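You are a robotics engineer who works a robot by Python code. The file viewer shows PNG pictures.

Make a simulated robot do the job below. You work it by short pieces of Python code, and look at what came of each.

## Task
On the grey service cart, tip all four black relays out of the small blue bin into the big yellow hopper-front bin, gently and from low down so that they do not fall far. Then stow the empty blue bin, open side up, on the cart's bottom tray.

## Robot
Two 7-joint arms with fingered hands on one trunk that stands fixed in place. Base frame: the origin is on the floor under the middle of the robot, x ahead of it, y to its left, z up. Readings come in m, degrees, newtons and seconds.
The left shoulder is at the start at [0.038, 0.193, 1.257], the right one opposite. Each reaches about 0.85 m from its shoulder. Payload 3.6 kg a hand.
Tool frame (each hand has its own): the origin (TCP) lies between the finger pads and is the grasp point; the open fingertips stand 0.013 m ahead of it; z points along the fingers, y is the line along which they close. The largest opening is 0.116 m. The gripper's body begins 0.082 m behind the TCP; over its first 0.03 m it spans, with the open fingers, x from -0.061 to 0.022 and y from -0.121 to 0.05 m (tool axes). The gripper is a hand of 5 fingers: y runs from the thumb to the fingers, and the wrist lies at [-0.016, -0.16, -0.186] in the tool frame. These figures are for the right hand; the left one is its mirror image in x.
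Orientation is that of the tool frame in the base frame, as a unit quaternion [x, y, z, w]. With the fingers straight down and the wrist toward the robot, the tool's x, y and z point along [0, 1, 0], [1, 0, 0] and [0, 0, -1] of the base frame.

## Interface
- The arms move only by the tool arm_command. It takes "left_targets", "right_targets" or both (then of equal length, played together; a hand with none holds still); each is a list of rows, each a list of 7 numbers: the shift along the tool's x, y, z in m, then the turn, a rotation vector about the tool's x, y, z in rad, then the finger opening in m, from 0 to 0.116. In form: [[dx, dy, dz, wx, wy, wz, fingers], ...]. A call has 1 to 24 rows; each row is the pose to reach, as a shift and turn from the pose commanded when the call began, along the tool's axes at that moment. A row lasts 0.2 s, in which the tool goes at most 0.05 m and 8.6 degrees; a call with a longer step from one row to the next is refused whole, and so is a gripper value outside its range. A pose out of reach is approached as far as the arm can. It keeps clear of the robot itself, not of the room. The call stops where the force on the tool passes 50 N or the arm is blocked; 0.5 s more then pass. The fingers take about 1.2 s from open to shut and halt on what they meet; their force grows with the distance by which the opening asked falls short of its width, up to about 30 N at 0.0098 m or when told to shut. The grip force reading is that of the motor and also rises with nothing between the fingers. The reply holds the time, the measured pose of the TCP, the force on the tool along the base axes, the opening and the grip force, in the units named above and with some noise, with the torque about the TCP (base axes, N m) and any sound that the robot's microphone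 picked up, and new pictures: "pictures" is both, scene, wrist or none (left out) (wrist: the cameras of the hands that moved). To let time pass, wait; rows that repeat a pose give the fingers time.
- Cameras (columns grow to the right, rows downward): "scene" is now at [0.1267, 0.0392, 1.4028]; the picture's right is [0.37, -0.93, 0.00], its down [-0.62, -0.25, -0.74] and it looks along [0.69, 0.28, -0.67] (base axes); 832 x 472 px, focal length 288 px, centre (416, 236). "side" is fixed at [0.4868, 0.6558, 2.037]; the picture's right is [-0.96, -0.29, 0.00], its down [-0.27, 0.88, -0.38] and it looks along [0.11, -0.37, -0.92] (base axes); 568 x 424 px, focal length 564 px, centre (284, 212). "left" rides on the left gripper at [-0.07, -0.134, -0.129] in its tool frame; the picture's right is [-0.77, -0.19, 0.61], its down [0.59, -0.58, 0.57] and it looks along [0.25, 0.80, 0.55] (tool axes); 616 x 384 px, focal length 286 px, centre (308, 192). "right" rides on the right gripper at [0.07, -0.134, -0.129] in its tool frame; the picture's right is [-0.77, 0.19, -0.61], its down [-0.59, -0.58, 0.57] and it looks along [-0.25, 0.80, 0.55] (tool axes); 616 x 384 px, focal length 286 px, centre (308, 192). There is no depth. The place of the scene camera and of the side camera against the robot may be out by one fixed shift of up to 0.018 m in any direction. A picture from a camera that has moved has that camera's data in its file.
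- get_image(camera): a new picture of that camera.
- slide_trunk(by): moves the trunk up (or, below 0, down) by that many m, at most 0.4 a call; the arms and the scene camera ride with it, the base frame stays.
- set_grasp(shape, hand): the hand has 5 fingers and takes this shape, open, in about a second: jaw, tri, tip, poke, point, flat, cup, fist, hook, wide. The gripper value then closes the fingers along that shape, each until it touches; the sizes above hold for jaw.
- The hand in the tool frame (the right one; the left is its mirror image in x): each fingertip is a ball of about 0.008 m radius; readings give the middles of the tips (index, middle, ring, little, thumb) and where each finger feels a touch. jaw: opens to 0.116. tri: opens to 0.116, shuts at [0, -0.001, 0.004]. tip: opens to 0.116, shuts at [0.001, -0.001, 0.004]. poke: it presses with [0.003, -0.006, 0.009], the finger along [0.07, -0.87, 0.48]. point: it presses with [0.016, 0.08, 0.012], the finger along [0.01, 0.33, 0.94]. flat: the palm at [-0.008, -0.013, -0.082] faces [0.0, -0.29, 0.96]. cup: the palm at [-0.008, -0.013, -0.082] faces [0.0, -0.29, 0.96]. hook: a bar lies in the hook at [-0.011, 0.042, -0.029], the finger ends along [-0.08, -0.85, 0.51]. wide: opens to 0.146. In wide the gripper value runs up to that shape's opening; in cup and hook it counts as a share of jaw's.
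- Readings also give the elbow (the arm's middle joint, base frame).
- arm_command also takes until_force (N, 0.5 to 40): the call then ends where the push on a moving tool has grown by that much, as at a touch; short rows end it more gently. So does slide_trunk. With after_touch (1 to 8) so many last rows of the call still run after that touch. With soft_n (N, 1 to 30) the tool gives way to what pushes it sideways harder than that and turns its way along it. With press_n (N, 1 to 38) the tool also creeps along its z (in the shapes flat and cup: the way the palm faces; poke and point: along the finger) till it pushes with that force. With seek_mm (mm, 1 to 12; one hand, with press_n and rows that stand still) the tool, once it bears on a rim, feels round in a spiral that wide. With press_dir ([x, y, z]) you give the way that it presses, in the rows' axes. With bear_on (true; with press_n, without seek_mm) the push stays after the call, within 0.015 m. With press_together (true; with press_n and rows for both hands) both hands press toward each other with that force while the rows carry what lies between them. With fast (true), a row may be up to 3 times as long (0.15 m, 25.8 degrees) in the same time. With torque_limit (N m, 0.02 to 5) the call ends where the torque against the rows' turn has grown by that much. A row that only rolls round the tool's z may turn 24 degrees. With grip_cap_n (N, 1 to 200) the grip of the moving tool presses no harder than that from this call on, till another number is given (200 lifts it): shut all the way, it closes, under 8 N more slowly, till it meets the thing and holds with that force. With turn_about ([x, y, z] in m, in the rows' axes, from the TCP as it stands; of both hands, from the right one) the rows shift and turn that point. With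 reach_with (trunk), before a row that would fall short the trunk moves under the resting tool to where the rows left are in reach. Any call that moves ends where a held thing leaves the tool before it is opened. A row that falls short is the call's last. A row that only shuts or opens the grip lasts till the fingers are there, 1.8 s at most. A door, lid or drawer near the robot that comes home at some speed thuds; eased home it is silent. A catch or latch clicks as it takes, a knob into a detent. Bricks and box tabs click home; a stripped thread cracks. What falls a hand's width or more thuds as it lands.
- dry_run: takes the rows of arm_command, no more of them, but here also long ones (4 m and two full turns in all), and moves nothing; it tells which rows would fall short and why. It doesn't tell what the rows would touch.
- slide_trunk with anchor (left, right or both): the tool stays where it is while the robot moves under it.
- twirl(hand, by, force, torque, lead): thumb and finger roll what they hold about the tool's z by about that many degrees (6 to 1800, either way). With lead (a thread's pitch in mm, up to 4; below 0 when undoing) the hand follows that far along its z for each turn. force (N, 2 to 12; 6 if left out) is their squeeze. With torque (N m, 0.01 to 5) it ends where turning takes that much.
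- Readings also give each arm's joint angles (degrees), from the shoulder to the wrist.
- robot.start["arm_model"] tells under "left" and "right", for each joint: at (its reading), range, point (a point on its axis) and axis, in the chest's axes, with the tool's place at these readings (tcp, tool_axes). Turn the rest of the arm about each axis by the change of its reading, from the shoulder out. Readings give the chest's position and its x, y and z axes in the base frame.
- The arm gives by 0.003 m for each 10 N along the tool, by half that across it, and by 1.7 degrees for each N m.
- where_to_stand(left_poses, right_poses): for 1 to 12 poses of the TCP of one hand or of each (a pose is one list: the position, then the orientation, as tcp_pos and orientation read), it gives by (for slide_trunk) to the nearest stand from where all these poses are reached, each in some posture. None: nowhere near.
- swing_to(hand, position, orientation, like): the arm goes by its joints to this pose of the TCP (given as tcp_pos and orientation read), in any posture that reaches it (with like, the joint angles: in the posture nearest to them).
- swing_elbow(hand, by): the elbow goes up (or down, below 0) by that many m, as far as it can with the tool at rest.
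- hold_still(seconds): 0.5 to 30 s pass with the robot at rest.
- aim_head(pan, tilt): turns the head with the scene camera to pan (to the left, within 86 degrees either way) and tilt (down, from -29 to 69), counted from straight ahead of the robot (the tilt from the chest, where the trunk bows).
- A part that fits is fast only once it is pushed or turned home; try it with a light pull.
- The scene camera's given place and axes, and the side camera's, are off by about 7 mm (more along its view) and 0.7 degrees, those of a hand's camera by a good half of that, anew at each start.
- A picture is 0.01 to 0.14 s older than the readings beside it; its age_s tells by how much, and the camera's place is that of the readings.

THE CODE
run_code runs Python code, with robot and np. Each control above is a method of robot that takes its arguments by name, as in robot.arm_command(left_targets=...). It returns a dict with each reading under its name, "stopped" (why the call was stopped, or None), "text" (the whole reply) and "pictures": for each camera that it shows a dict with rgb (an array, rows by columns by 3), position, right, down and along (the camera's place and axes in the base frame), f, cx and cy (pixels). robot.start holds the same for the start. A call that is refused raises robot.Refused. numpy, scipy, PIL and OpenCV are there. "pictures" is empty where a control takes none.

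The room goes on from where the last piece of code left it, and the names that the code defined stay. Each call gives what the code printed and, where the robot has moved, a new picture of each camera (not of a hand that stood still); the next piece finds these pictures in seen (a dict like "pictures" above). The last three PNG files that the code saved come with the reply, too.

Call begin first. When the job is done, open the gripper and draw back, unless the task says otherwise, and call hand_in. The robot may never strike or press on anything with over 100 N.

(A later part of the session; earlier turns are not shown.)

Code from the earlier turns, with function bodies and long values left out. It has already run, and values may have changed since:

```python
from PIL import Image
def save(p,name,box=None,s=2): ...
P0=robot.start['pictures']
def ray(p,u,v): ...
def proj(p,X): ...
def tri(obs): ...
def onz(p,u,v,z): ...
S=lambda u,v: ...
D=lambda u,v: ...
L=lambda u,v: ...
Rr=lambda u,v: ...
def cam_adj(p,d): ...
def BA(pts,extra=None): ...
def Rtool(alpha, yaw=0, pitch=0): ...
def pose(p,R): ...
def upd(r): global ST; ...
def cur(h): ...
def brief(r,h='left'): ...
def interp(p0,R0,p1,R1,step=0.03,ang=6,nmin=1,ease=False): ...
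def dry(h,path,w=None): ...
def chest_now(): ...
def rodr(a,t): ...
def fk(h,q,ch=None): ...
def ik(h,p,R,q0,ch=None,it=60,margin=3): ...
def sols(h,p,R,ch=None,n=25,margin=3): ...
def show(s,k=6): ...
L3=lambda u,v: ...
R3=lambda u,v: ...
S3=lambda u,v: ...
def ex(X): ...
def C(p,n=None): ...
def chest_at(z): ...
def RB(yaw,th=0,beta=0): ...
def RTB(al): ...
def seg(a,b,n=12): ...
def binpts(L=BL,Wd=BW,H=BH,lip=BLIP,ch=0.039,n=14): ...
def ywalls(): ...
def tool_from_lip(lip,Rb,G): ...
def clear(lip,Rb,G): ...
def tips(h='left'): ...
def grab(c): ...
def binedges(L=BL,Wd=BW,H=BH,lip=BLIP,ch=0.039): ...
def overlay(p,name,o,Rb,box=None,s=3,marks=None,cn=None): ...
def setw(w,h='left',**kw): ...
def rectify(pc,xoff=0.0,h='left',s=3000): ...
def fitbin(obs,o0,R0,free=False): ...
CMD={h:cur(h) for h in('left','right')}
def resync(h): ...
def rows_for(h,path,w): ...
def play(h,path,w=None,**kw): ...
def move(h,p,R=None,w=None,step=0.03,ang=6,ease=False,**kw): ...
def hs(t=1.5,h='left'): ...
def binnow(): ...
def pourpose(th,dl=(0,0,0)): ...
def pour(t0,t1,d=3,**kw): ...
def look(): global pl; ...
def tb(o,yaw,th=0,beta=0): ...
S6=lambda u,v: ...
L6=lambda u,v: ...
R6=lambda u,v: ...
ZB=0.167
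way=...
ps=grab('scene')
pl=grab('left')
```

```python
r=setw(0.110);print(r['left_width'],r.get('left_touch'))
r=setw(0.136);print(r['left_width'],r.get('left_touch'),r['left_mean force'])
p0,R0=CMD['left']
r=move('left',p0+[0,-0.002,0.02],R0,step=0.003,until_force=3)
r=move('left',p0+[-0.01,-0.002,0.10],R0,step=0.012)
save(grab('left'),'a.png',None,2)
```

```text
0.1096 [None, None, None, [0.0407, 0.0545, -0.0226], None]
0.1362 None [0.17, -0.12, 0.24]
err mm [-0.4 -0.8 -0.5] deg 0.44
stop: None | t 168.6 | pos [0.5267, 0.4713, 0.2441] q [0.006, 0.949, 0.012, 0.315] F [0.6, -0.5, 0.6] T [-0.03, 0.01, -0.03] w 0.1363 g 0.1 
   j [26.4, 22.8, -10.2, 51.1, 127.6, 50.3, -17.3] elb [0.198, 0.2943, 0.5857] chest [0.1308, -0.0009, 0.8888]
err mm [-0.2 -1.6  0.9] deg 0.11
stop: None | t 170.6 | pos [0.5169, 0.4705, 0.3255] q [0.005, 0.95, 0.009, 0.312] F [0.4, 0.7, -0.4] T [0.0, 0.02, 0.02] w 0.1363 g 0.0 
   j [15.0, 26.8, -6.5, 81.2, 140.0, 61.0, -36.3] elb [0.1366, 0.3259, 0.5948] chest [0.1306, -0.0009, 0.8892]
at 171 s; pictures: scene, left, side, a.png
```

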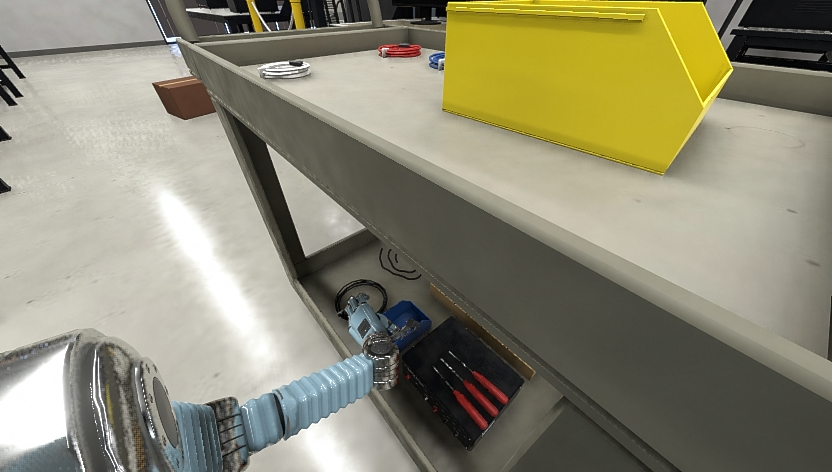

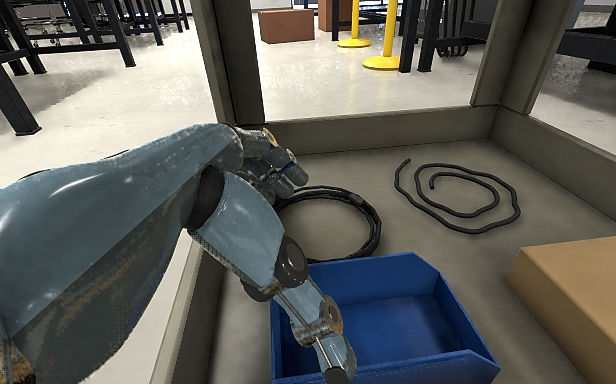

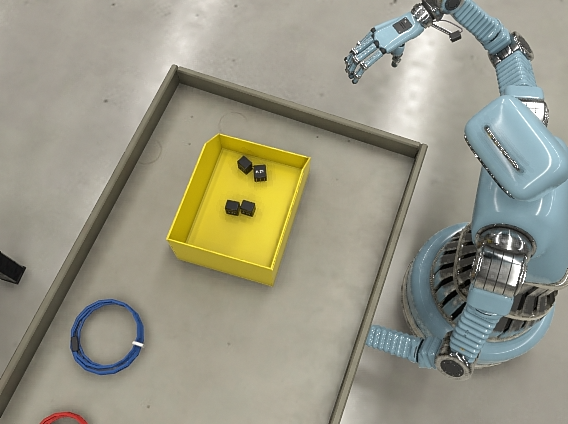

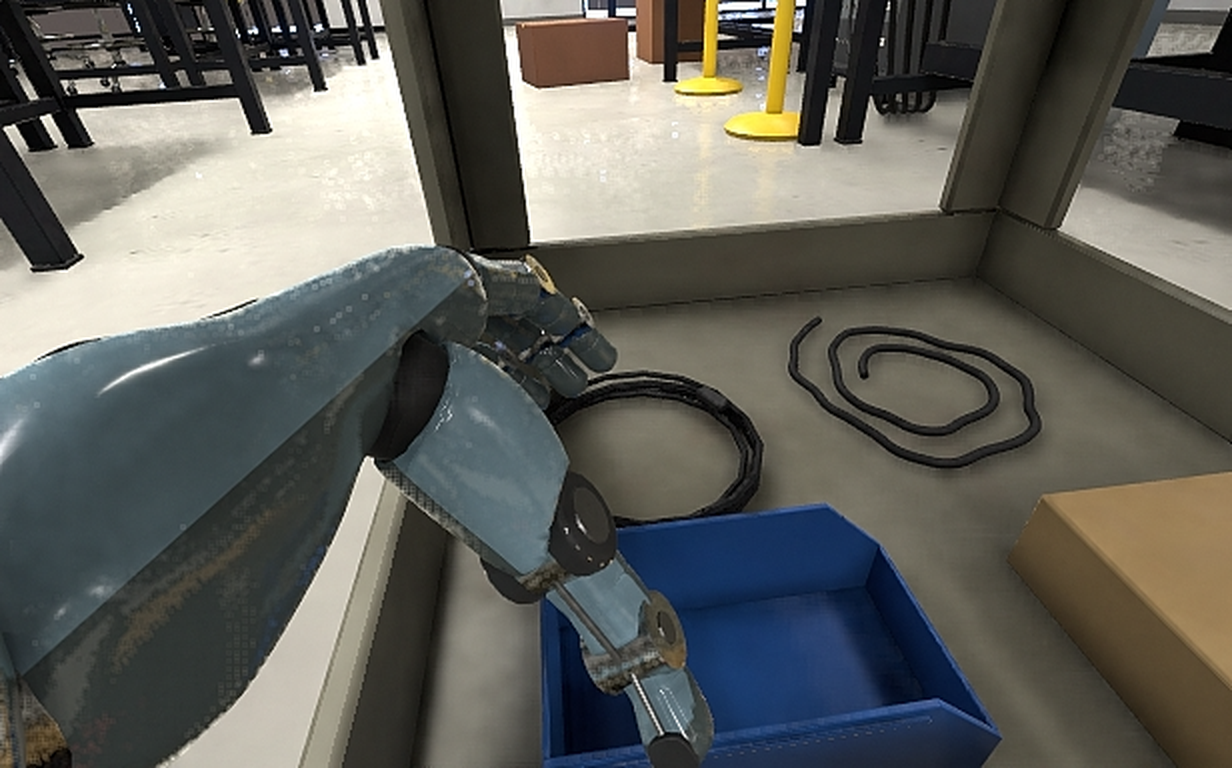

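```python
back=[tb([0.48,0.482,0.33],85.5),tb([0.38,0.51,0.36],65),tb([0.30,0.55,0.39],40),tb([0.25,0.57,0.41],15)]
print(dry('left',back))
for p,R in back:
    r=move('left',p,R,step=0.025,ang=5)
    if r['stopped']:break
r=setw(0.146)
save(grab('scene'),'a.png',(270,180,590,472),4)
save(grab('left'),'b.png',None,2)
```

```text
every row is in reach
left fingertips at the last pose, as now bent (base frame): [[0.309, 0.632, 0.48], [0.305, 0.645, 0.468], [0.3, 0.662, 0.461], [0.289, 0.686, 0.469], [0.163, 0.589, 0.47]]
err mm [-0.3 -1.  -0.5] deg 0.39
stop: None | t 172.0 | pos [0.4351, 0.4814, 0.3913] q [0.01, 0.949, 0.012, 0.316] F [1.0, 0.0, 0.0] T [-0.01, 0.0, 0.02] w 0.1365 g 0.0 
   j [-3.1, 30.4, -2.2, 105.6, 143.8, 65.3, -41.1] elb [0.0414, 0.3496, 0.6346] chest [0.1306, -0.0009, 0.8892]
err mm [ 1.5  0.3 -2.1] deg 0.42
stop: None | t 173.5 | pos [0.3398, 0.5263, 0.4197] q [0.178, 0.934, -0.046, 0.308] F [0.9, 0.0, 0.9] T [-0.02, 0.01, 0.0] w 0.1365 g 0.0 
   j [-29.1, 40.4, 6.6, 107.9, 135.8, 32.6, -27.3] elb [-0.0532, 0.3895, 0.7439] chest [0.1306, -0.0008, 0.8892]
err mm [-1.2  1.6 -0.1] deg 0.59
stop: None | t 174.9 | pos [0.2678, 0.5837, 0.4517] q [0.377, 0.871, -0.107, 0.295] F [1.3, 0.1, 0.2] T [0.02, 0.02, -0.01] w 0.1365 g 0.1 
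   j [-24.2, 22.4, 46.2, 86.1, 117.8, -36.8, -37.1] elb [-0.0701, 0.3237, 0.6975] chest [0.1305, -0.0009, 0.8892]
err mm [-0.8 -2.   0.9] deg 0.19
stop: None | t 176.3 | pos [0.2346, 0.6102, 0.4727] q [0.554, 0.771, -0.17, 0.263] F [-0.5, 0.7, 0.2] T [-0.02, 0.01, 0.01] w 0.1365 g 0.1 
   j [-16.8, 40.2, 51.8, 52.2, 125.6, -74.2, -59.7] elb [-0.0098, 0.4103, 0.7152] chest [0.1305, -0.0008, 0.8892]
at 177 s; pictures: scene, left, side, a.png, b.png
```

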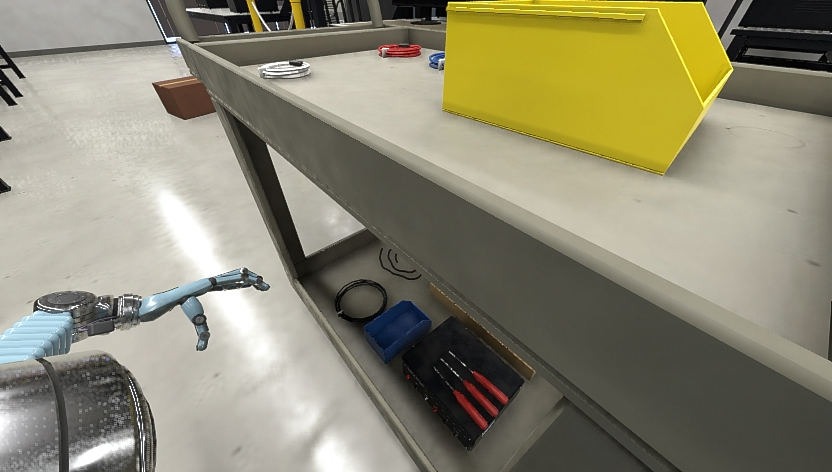

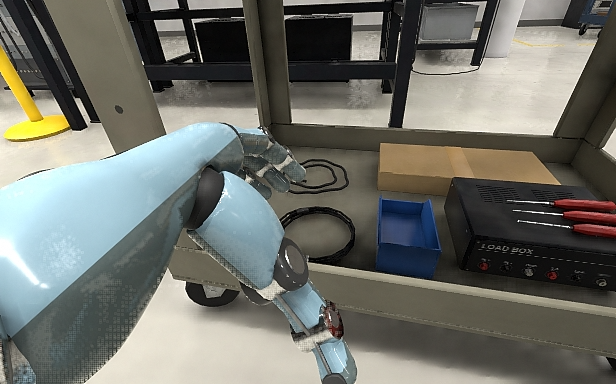

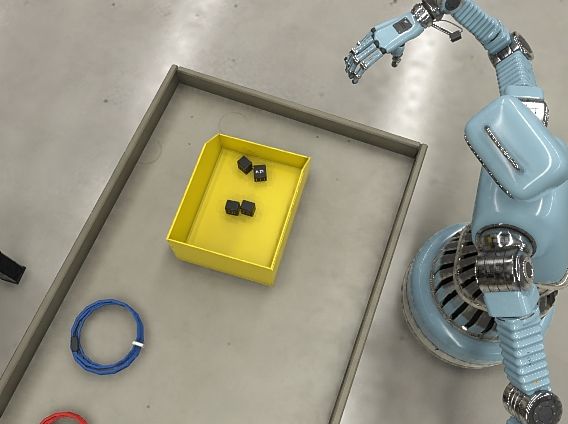

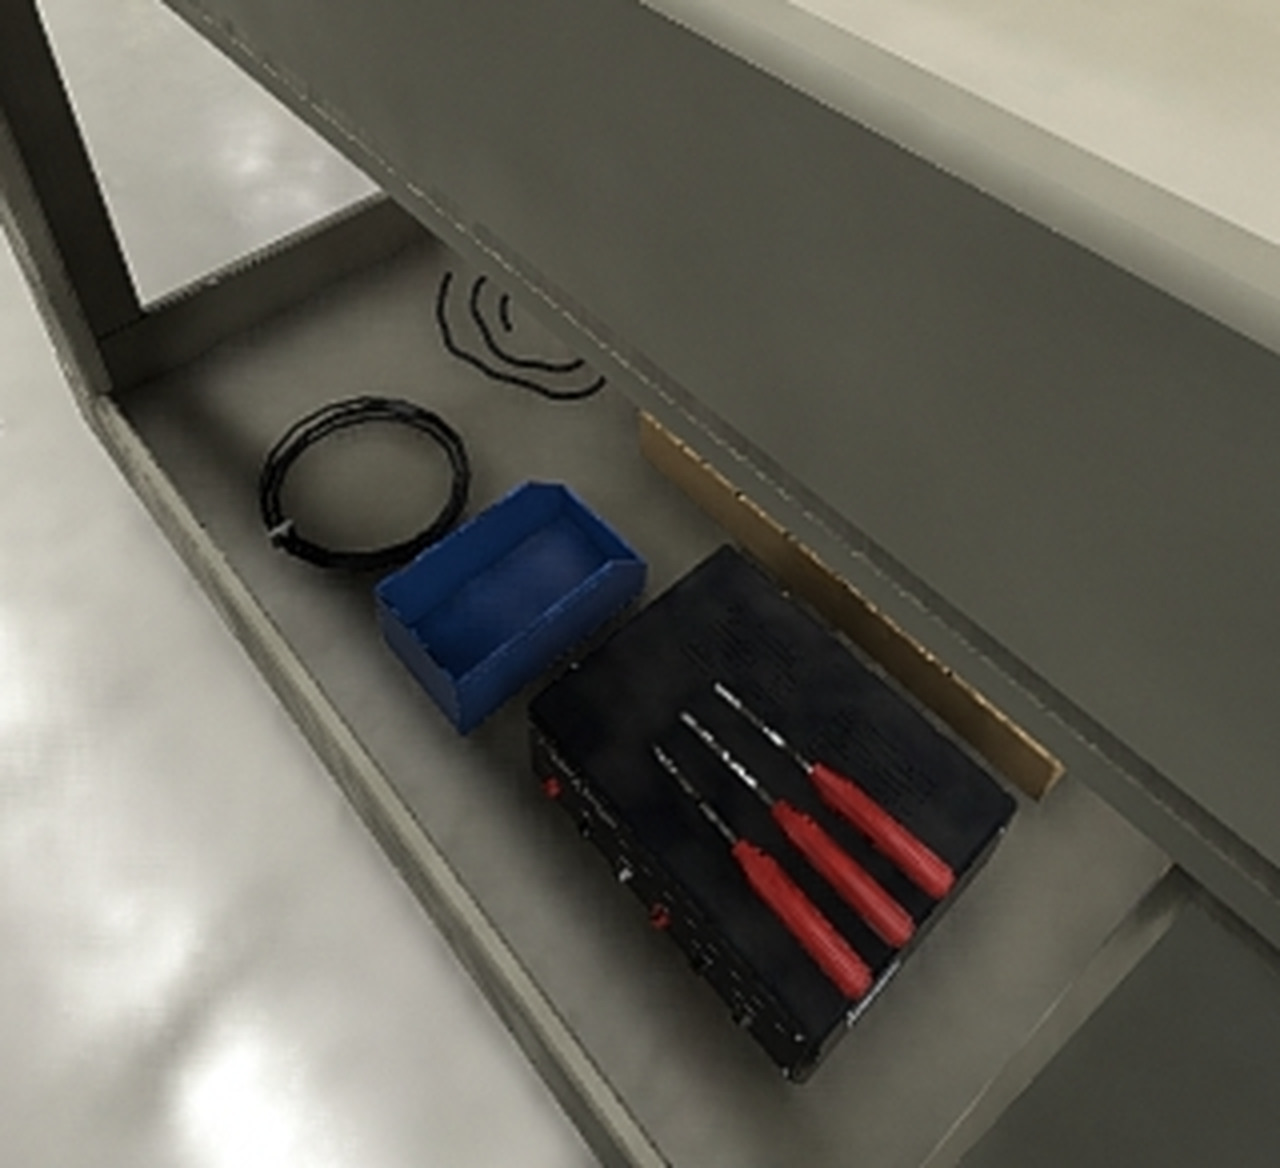

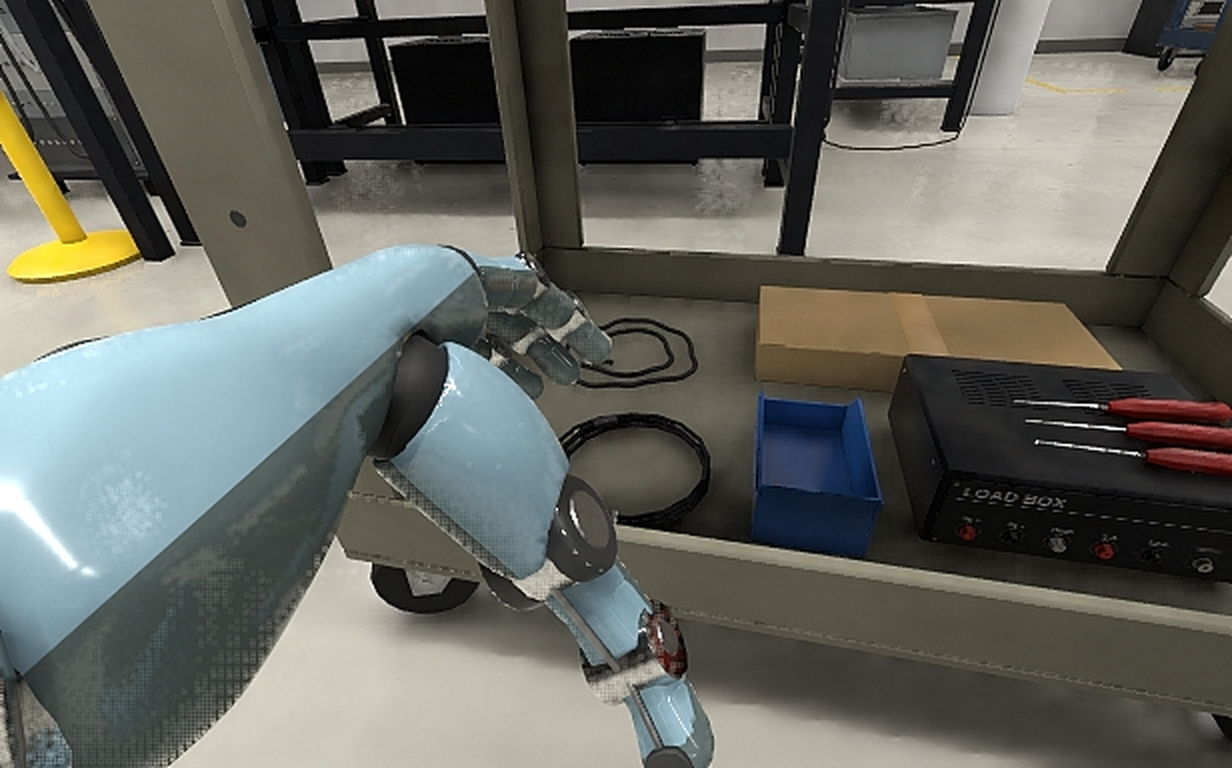

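```python
r=upd(robot.slide_trunk(by=0.28));brief(r);brief(r,'right');resync('left');resync('right')
upd(robot.aim_head(pan=28,tilt=42))
hs(1)
a=grab('side')['rgb'];b=P0['side']['rgb']
Image.fromarray(np.hstack([b,a])).save('a.png')
save(grab('scene'),'b.png',(100,80,640,472),2)
```

```text
stop: None | t 181.2 | pos [0.235, 0.6119, 0.7508] q [0.553, 0.772, -0.171, 0.263] F [-0.5, 0.2, -0.5] T [0.01, -0.01, -0.01] w 0.1456 g 0.1 
   j [-15.9, 38.5, 57.7, 55.8, 99.0, -75.9, -47.3] elb [-0.0395, 0.4054, 0.9532] chest [0.0324, 0.0003, 1.1663]
stop: None | t 181.2 | pos [0.52, -0.3, 1.0646] q [0.382, 0.92, 0.084, 0.032] F [0.9, -0.1, -0.8] T [0.0, 0.01, -0.02] w 0.1157 g 0.0 
   j [24.5, 63.6, 17.2, 101.5, 97.1, -75.9, -26.7] elb [0.1628, -0.4658, 1.0517] chest [0.0324, 0.0003, 1.1663]
mean F [-0.3, 0.3, 0.3] T [-0.01, 0.03, 0.01] w 0.1456 g 0.1 touch None ['left_mean force: [-0.06, -0.07, 0.04]', 'right_mean force: [0.0, -0.05, 0.24]']
at 183 s; pictures: scene, right, left, side, a.png, b.png
```

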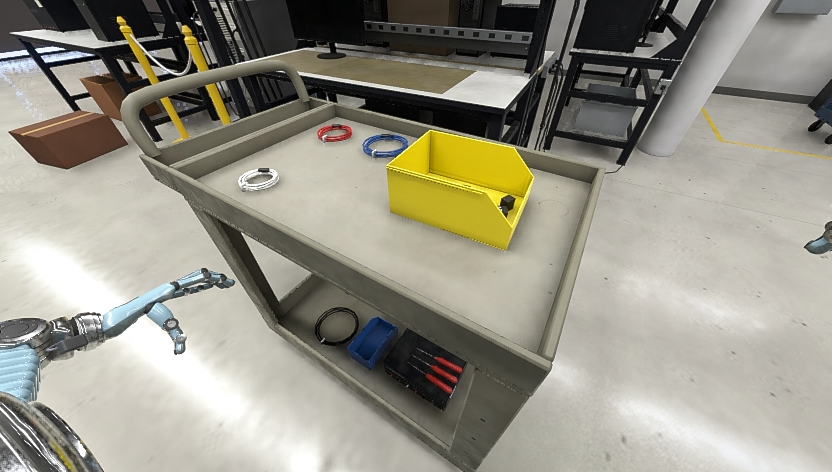

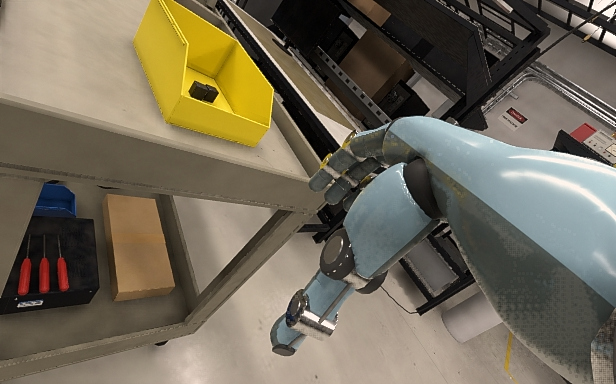

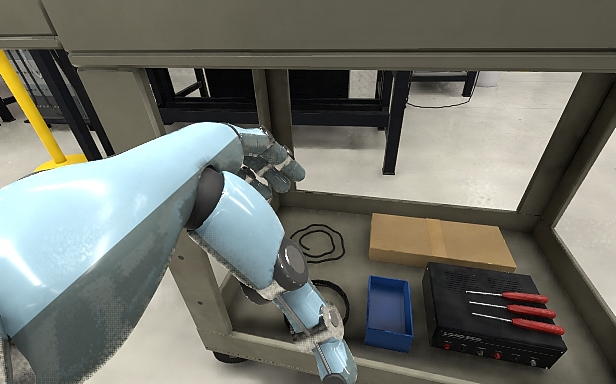

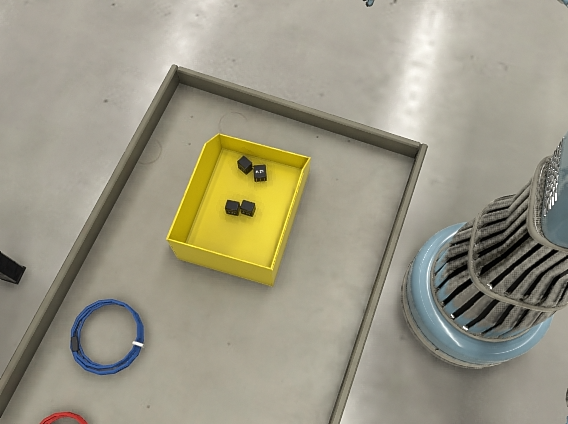

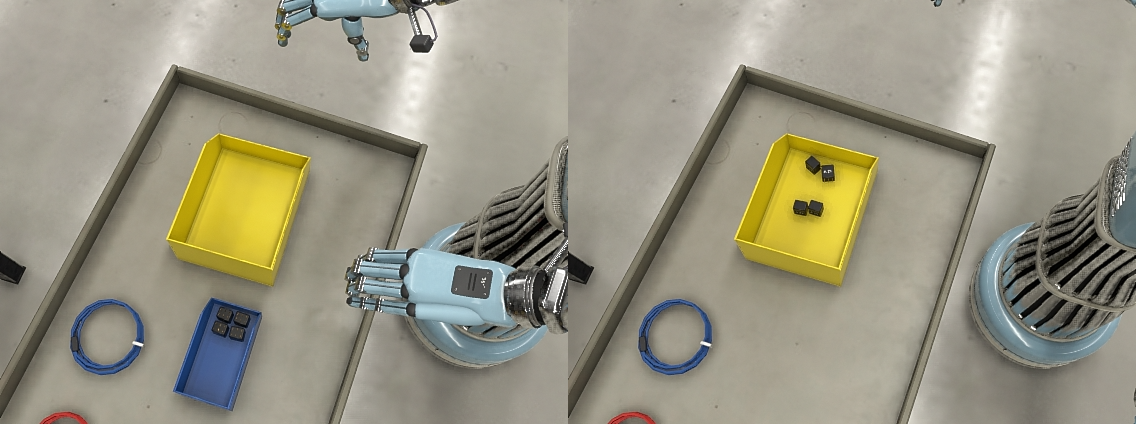

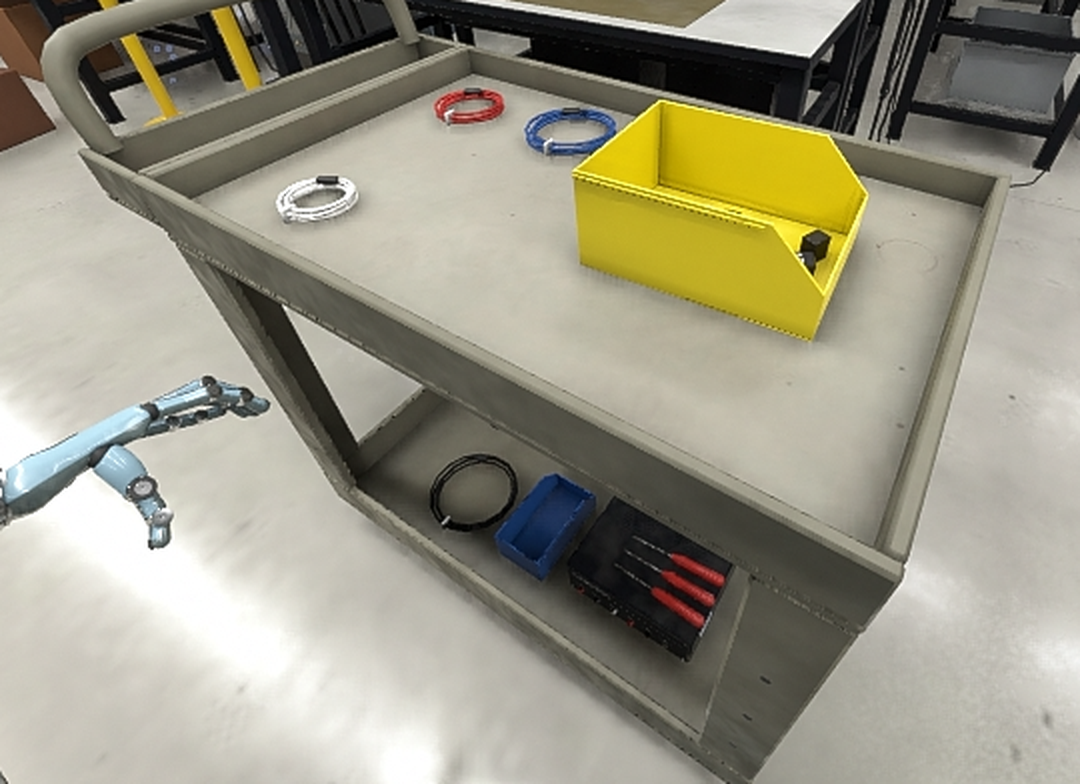

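Request:
hand_in()

```text
Handed in.
```

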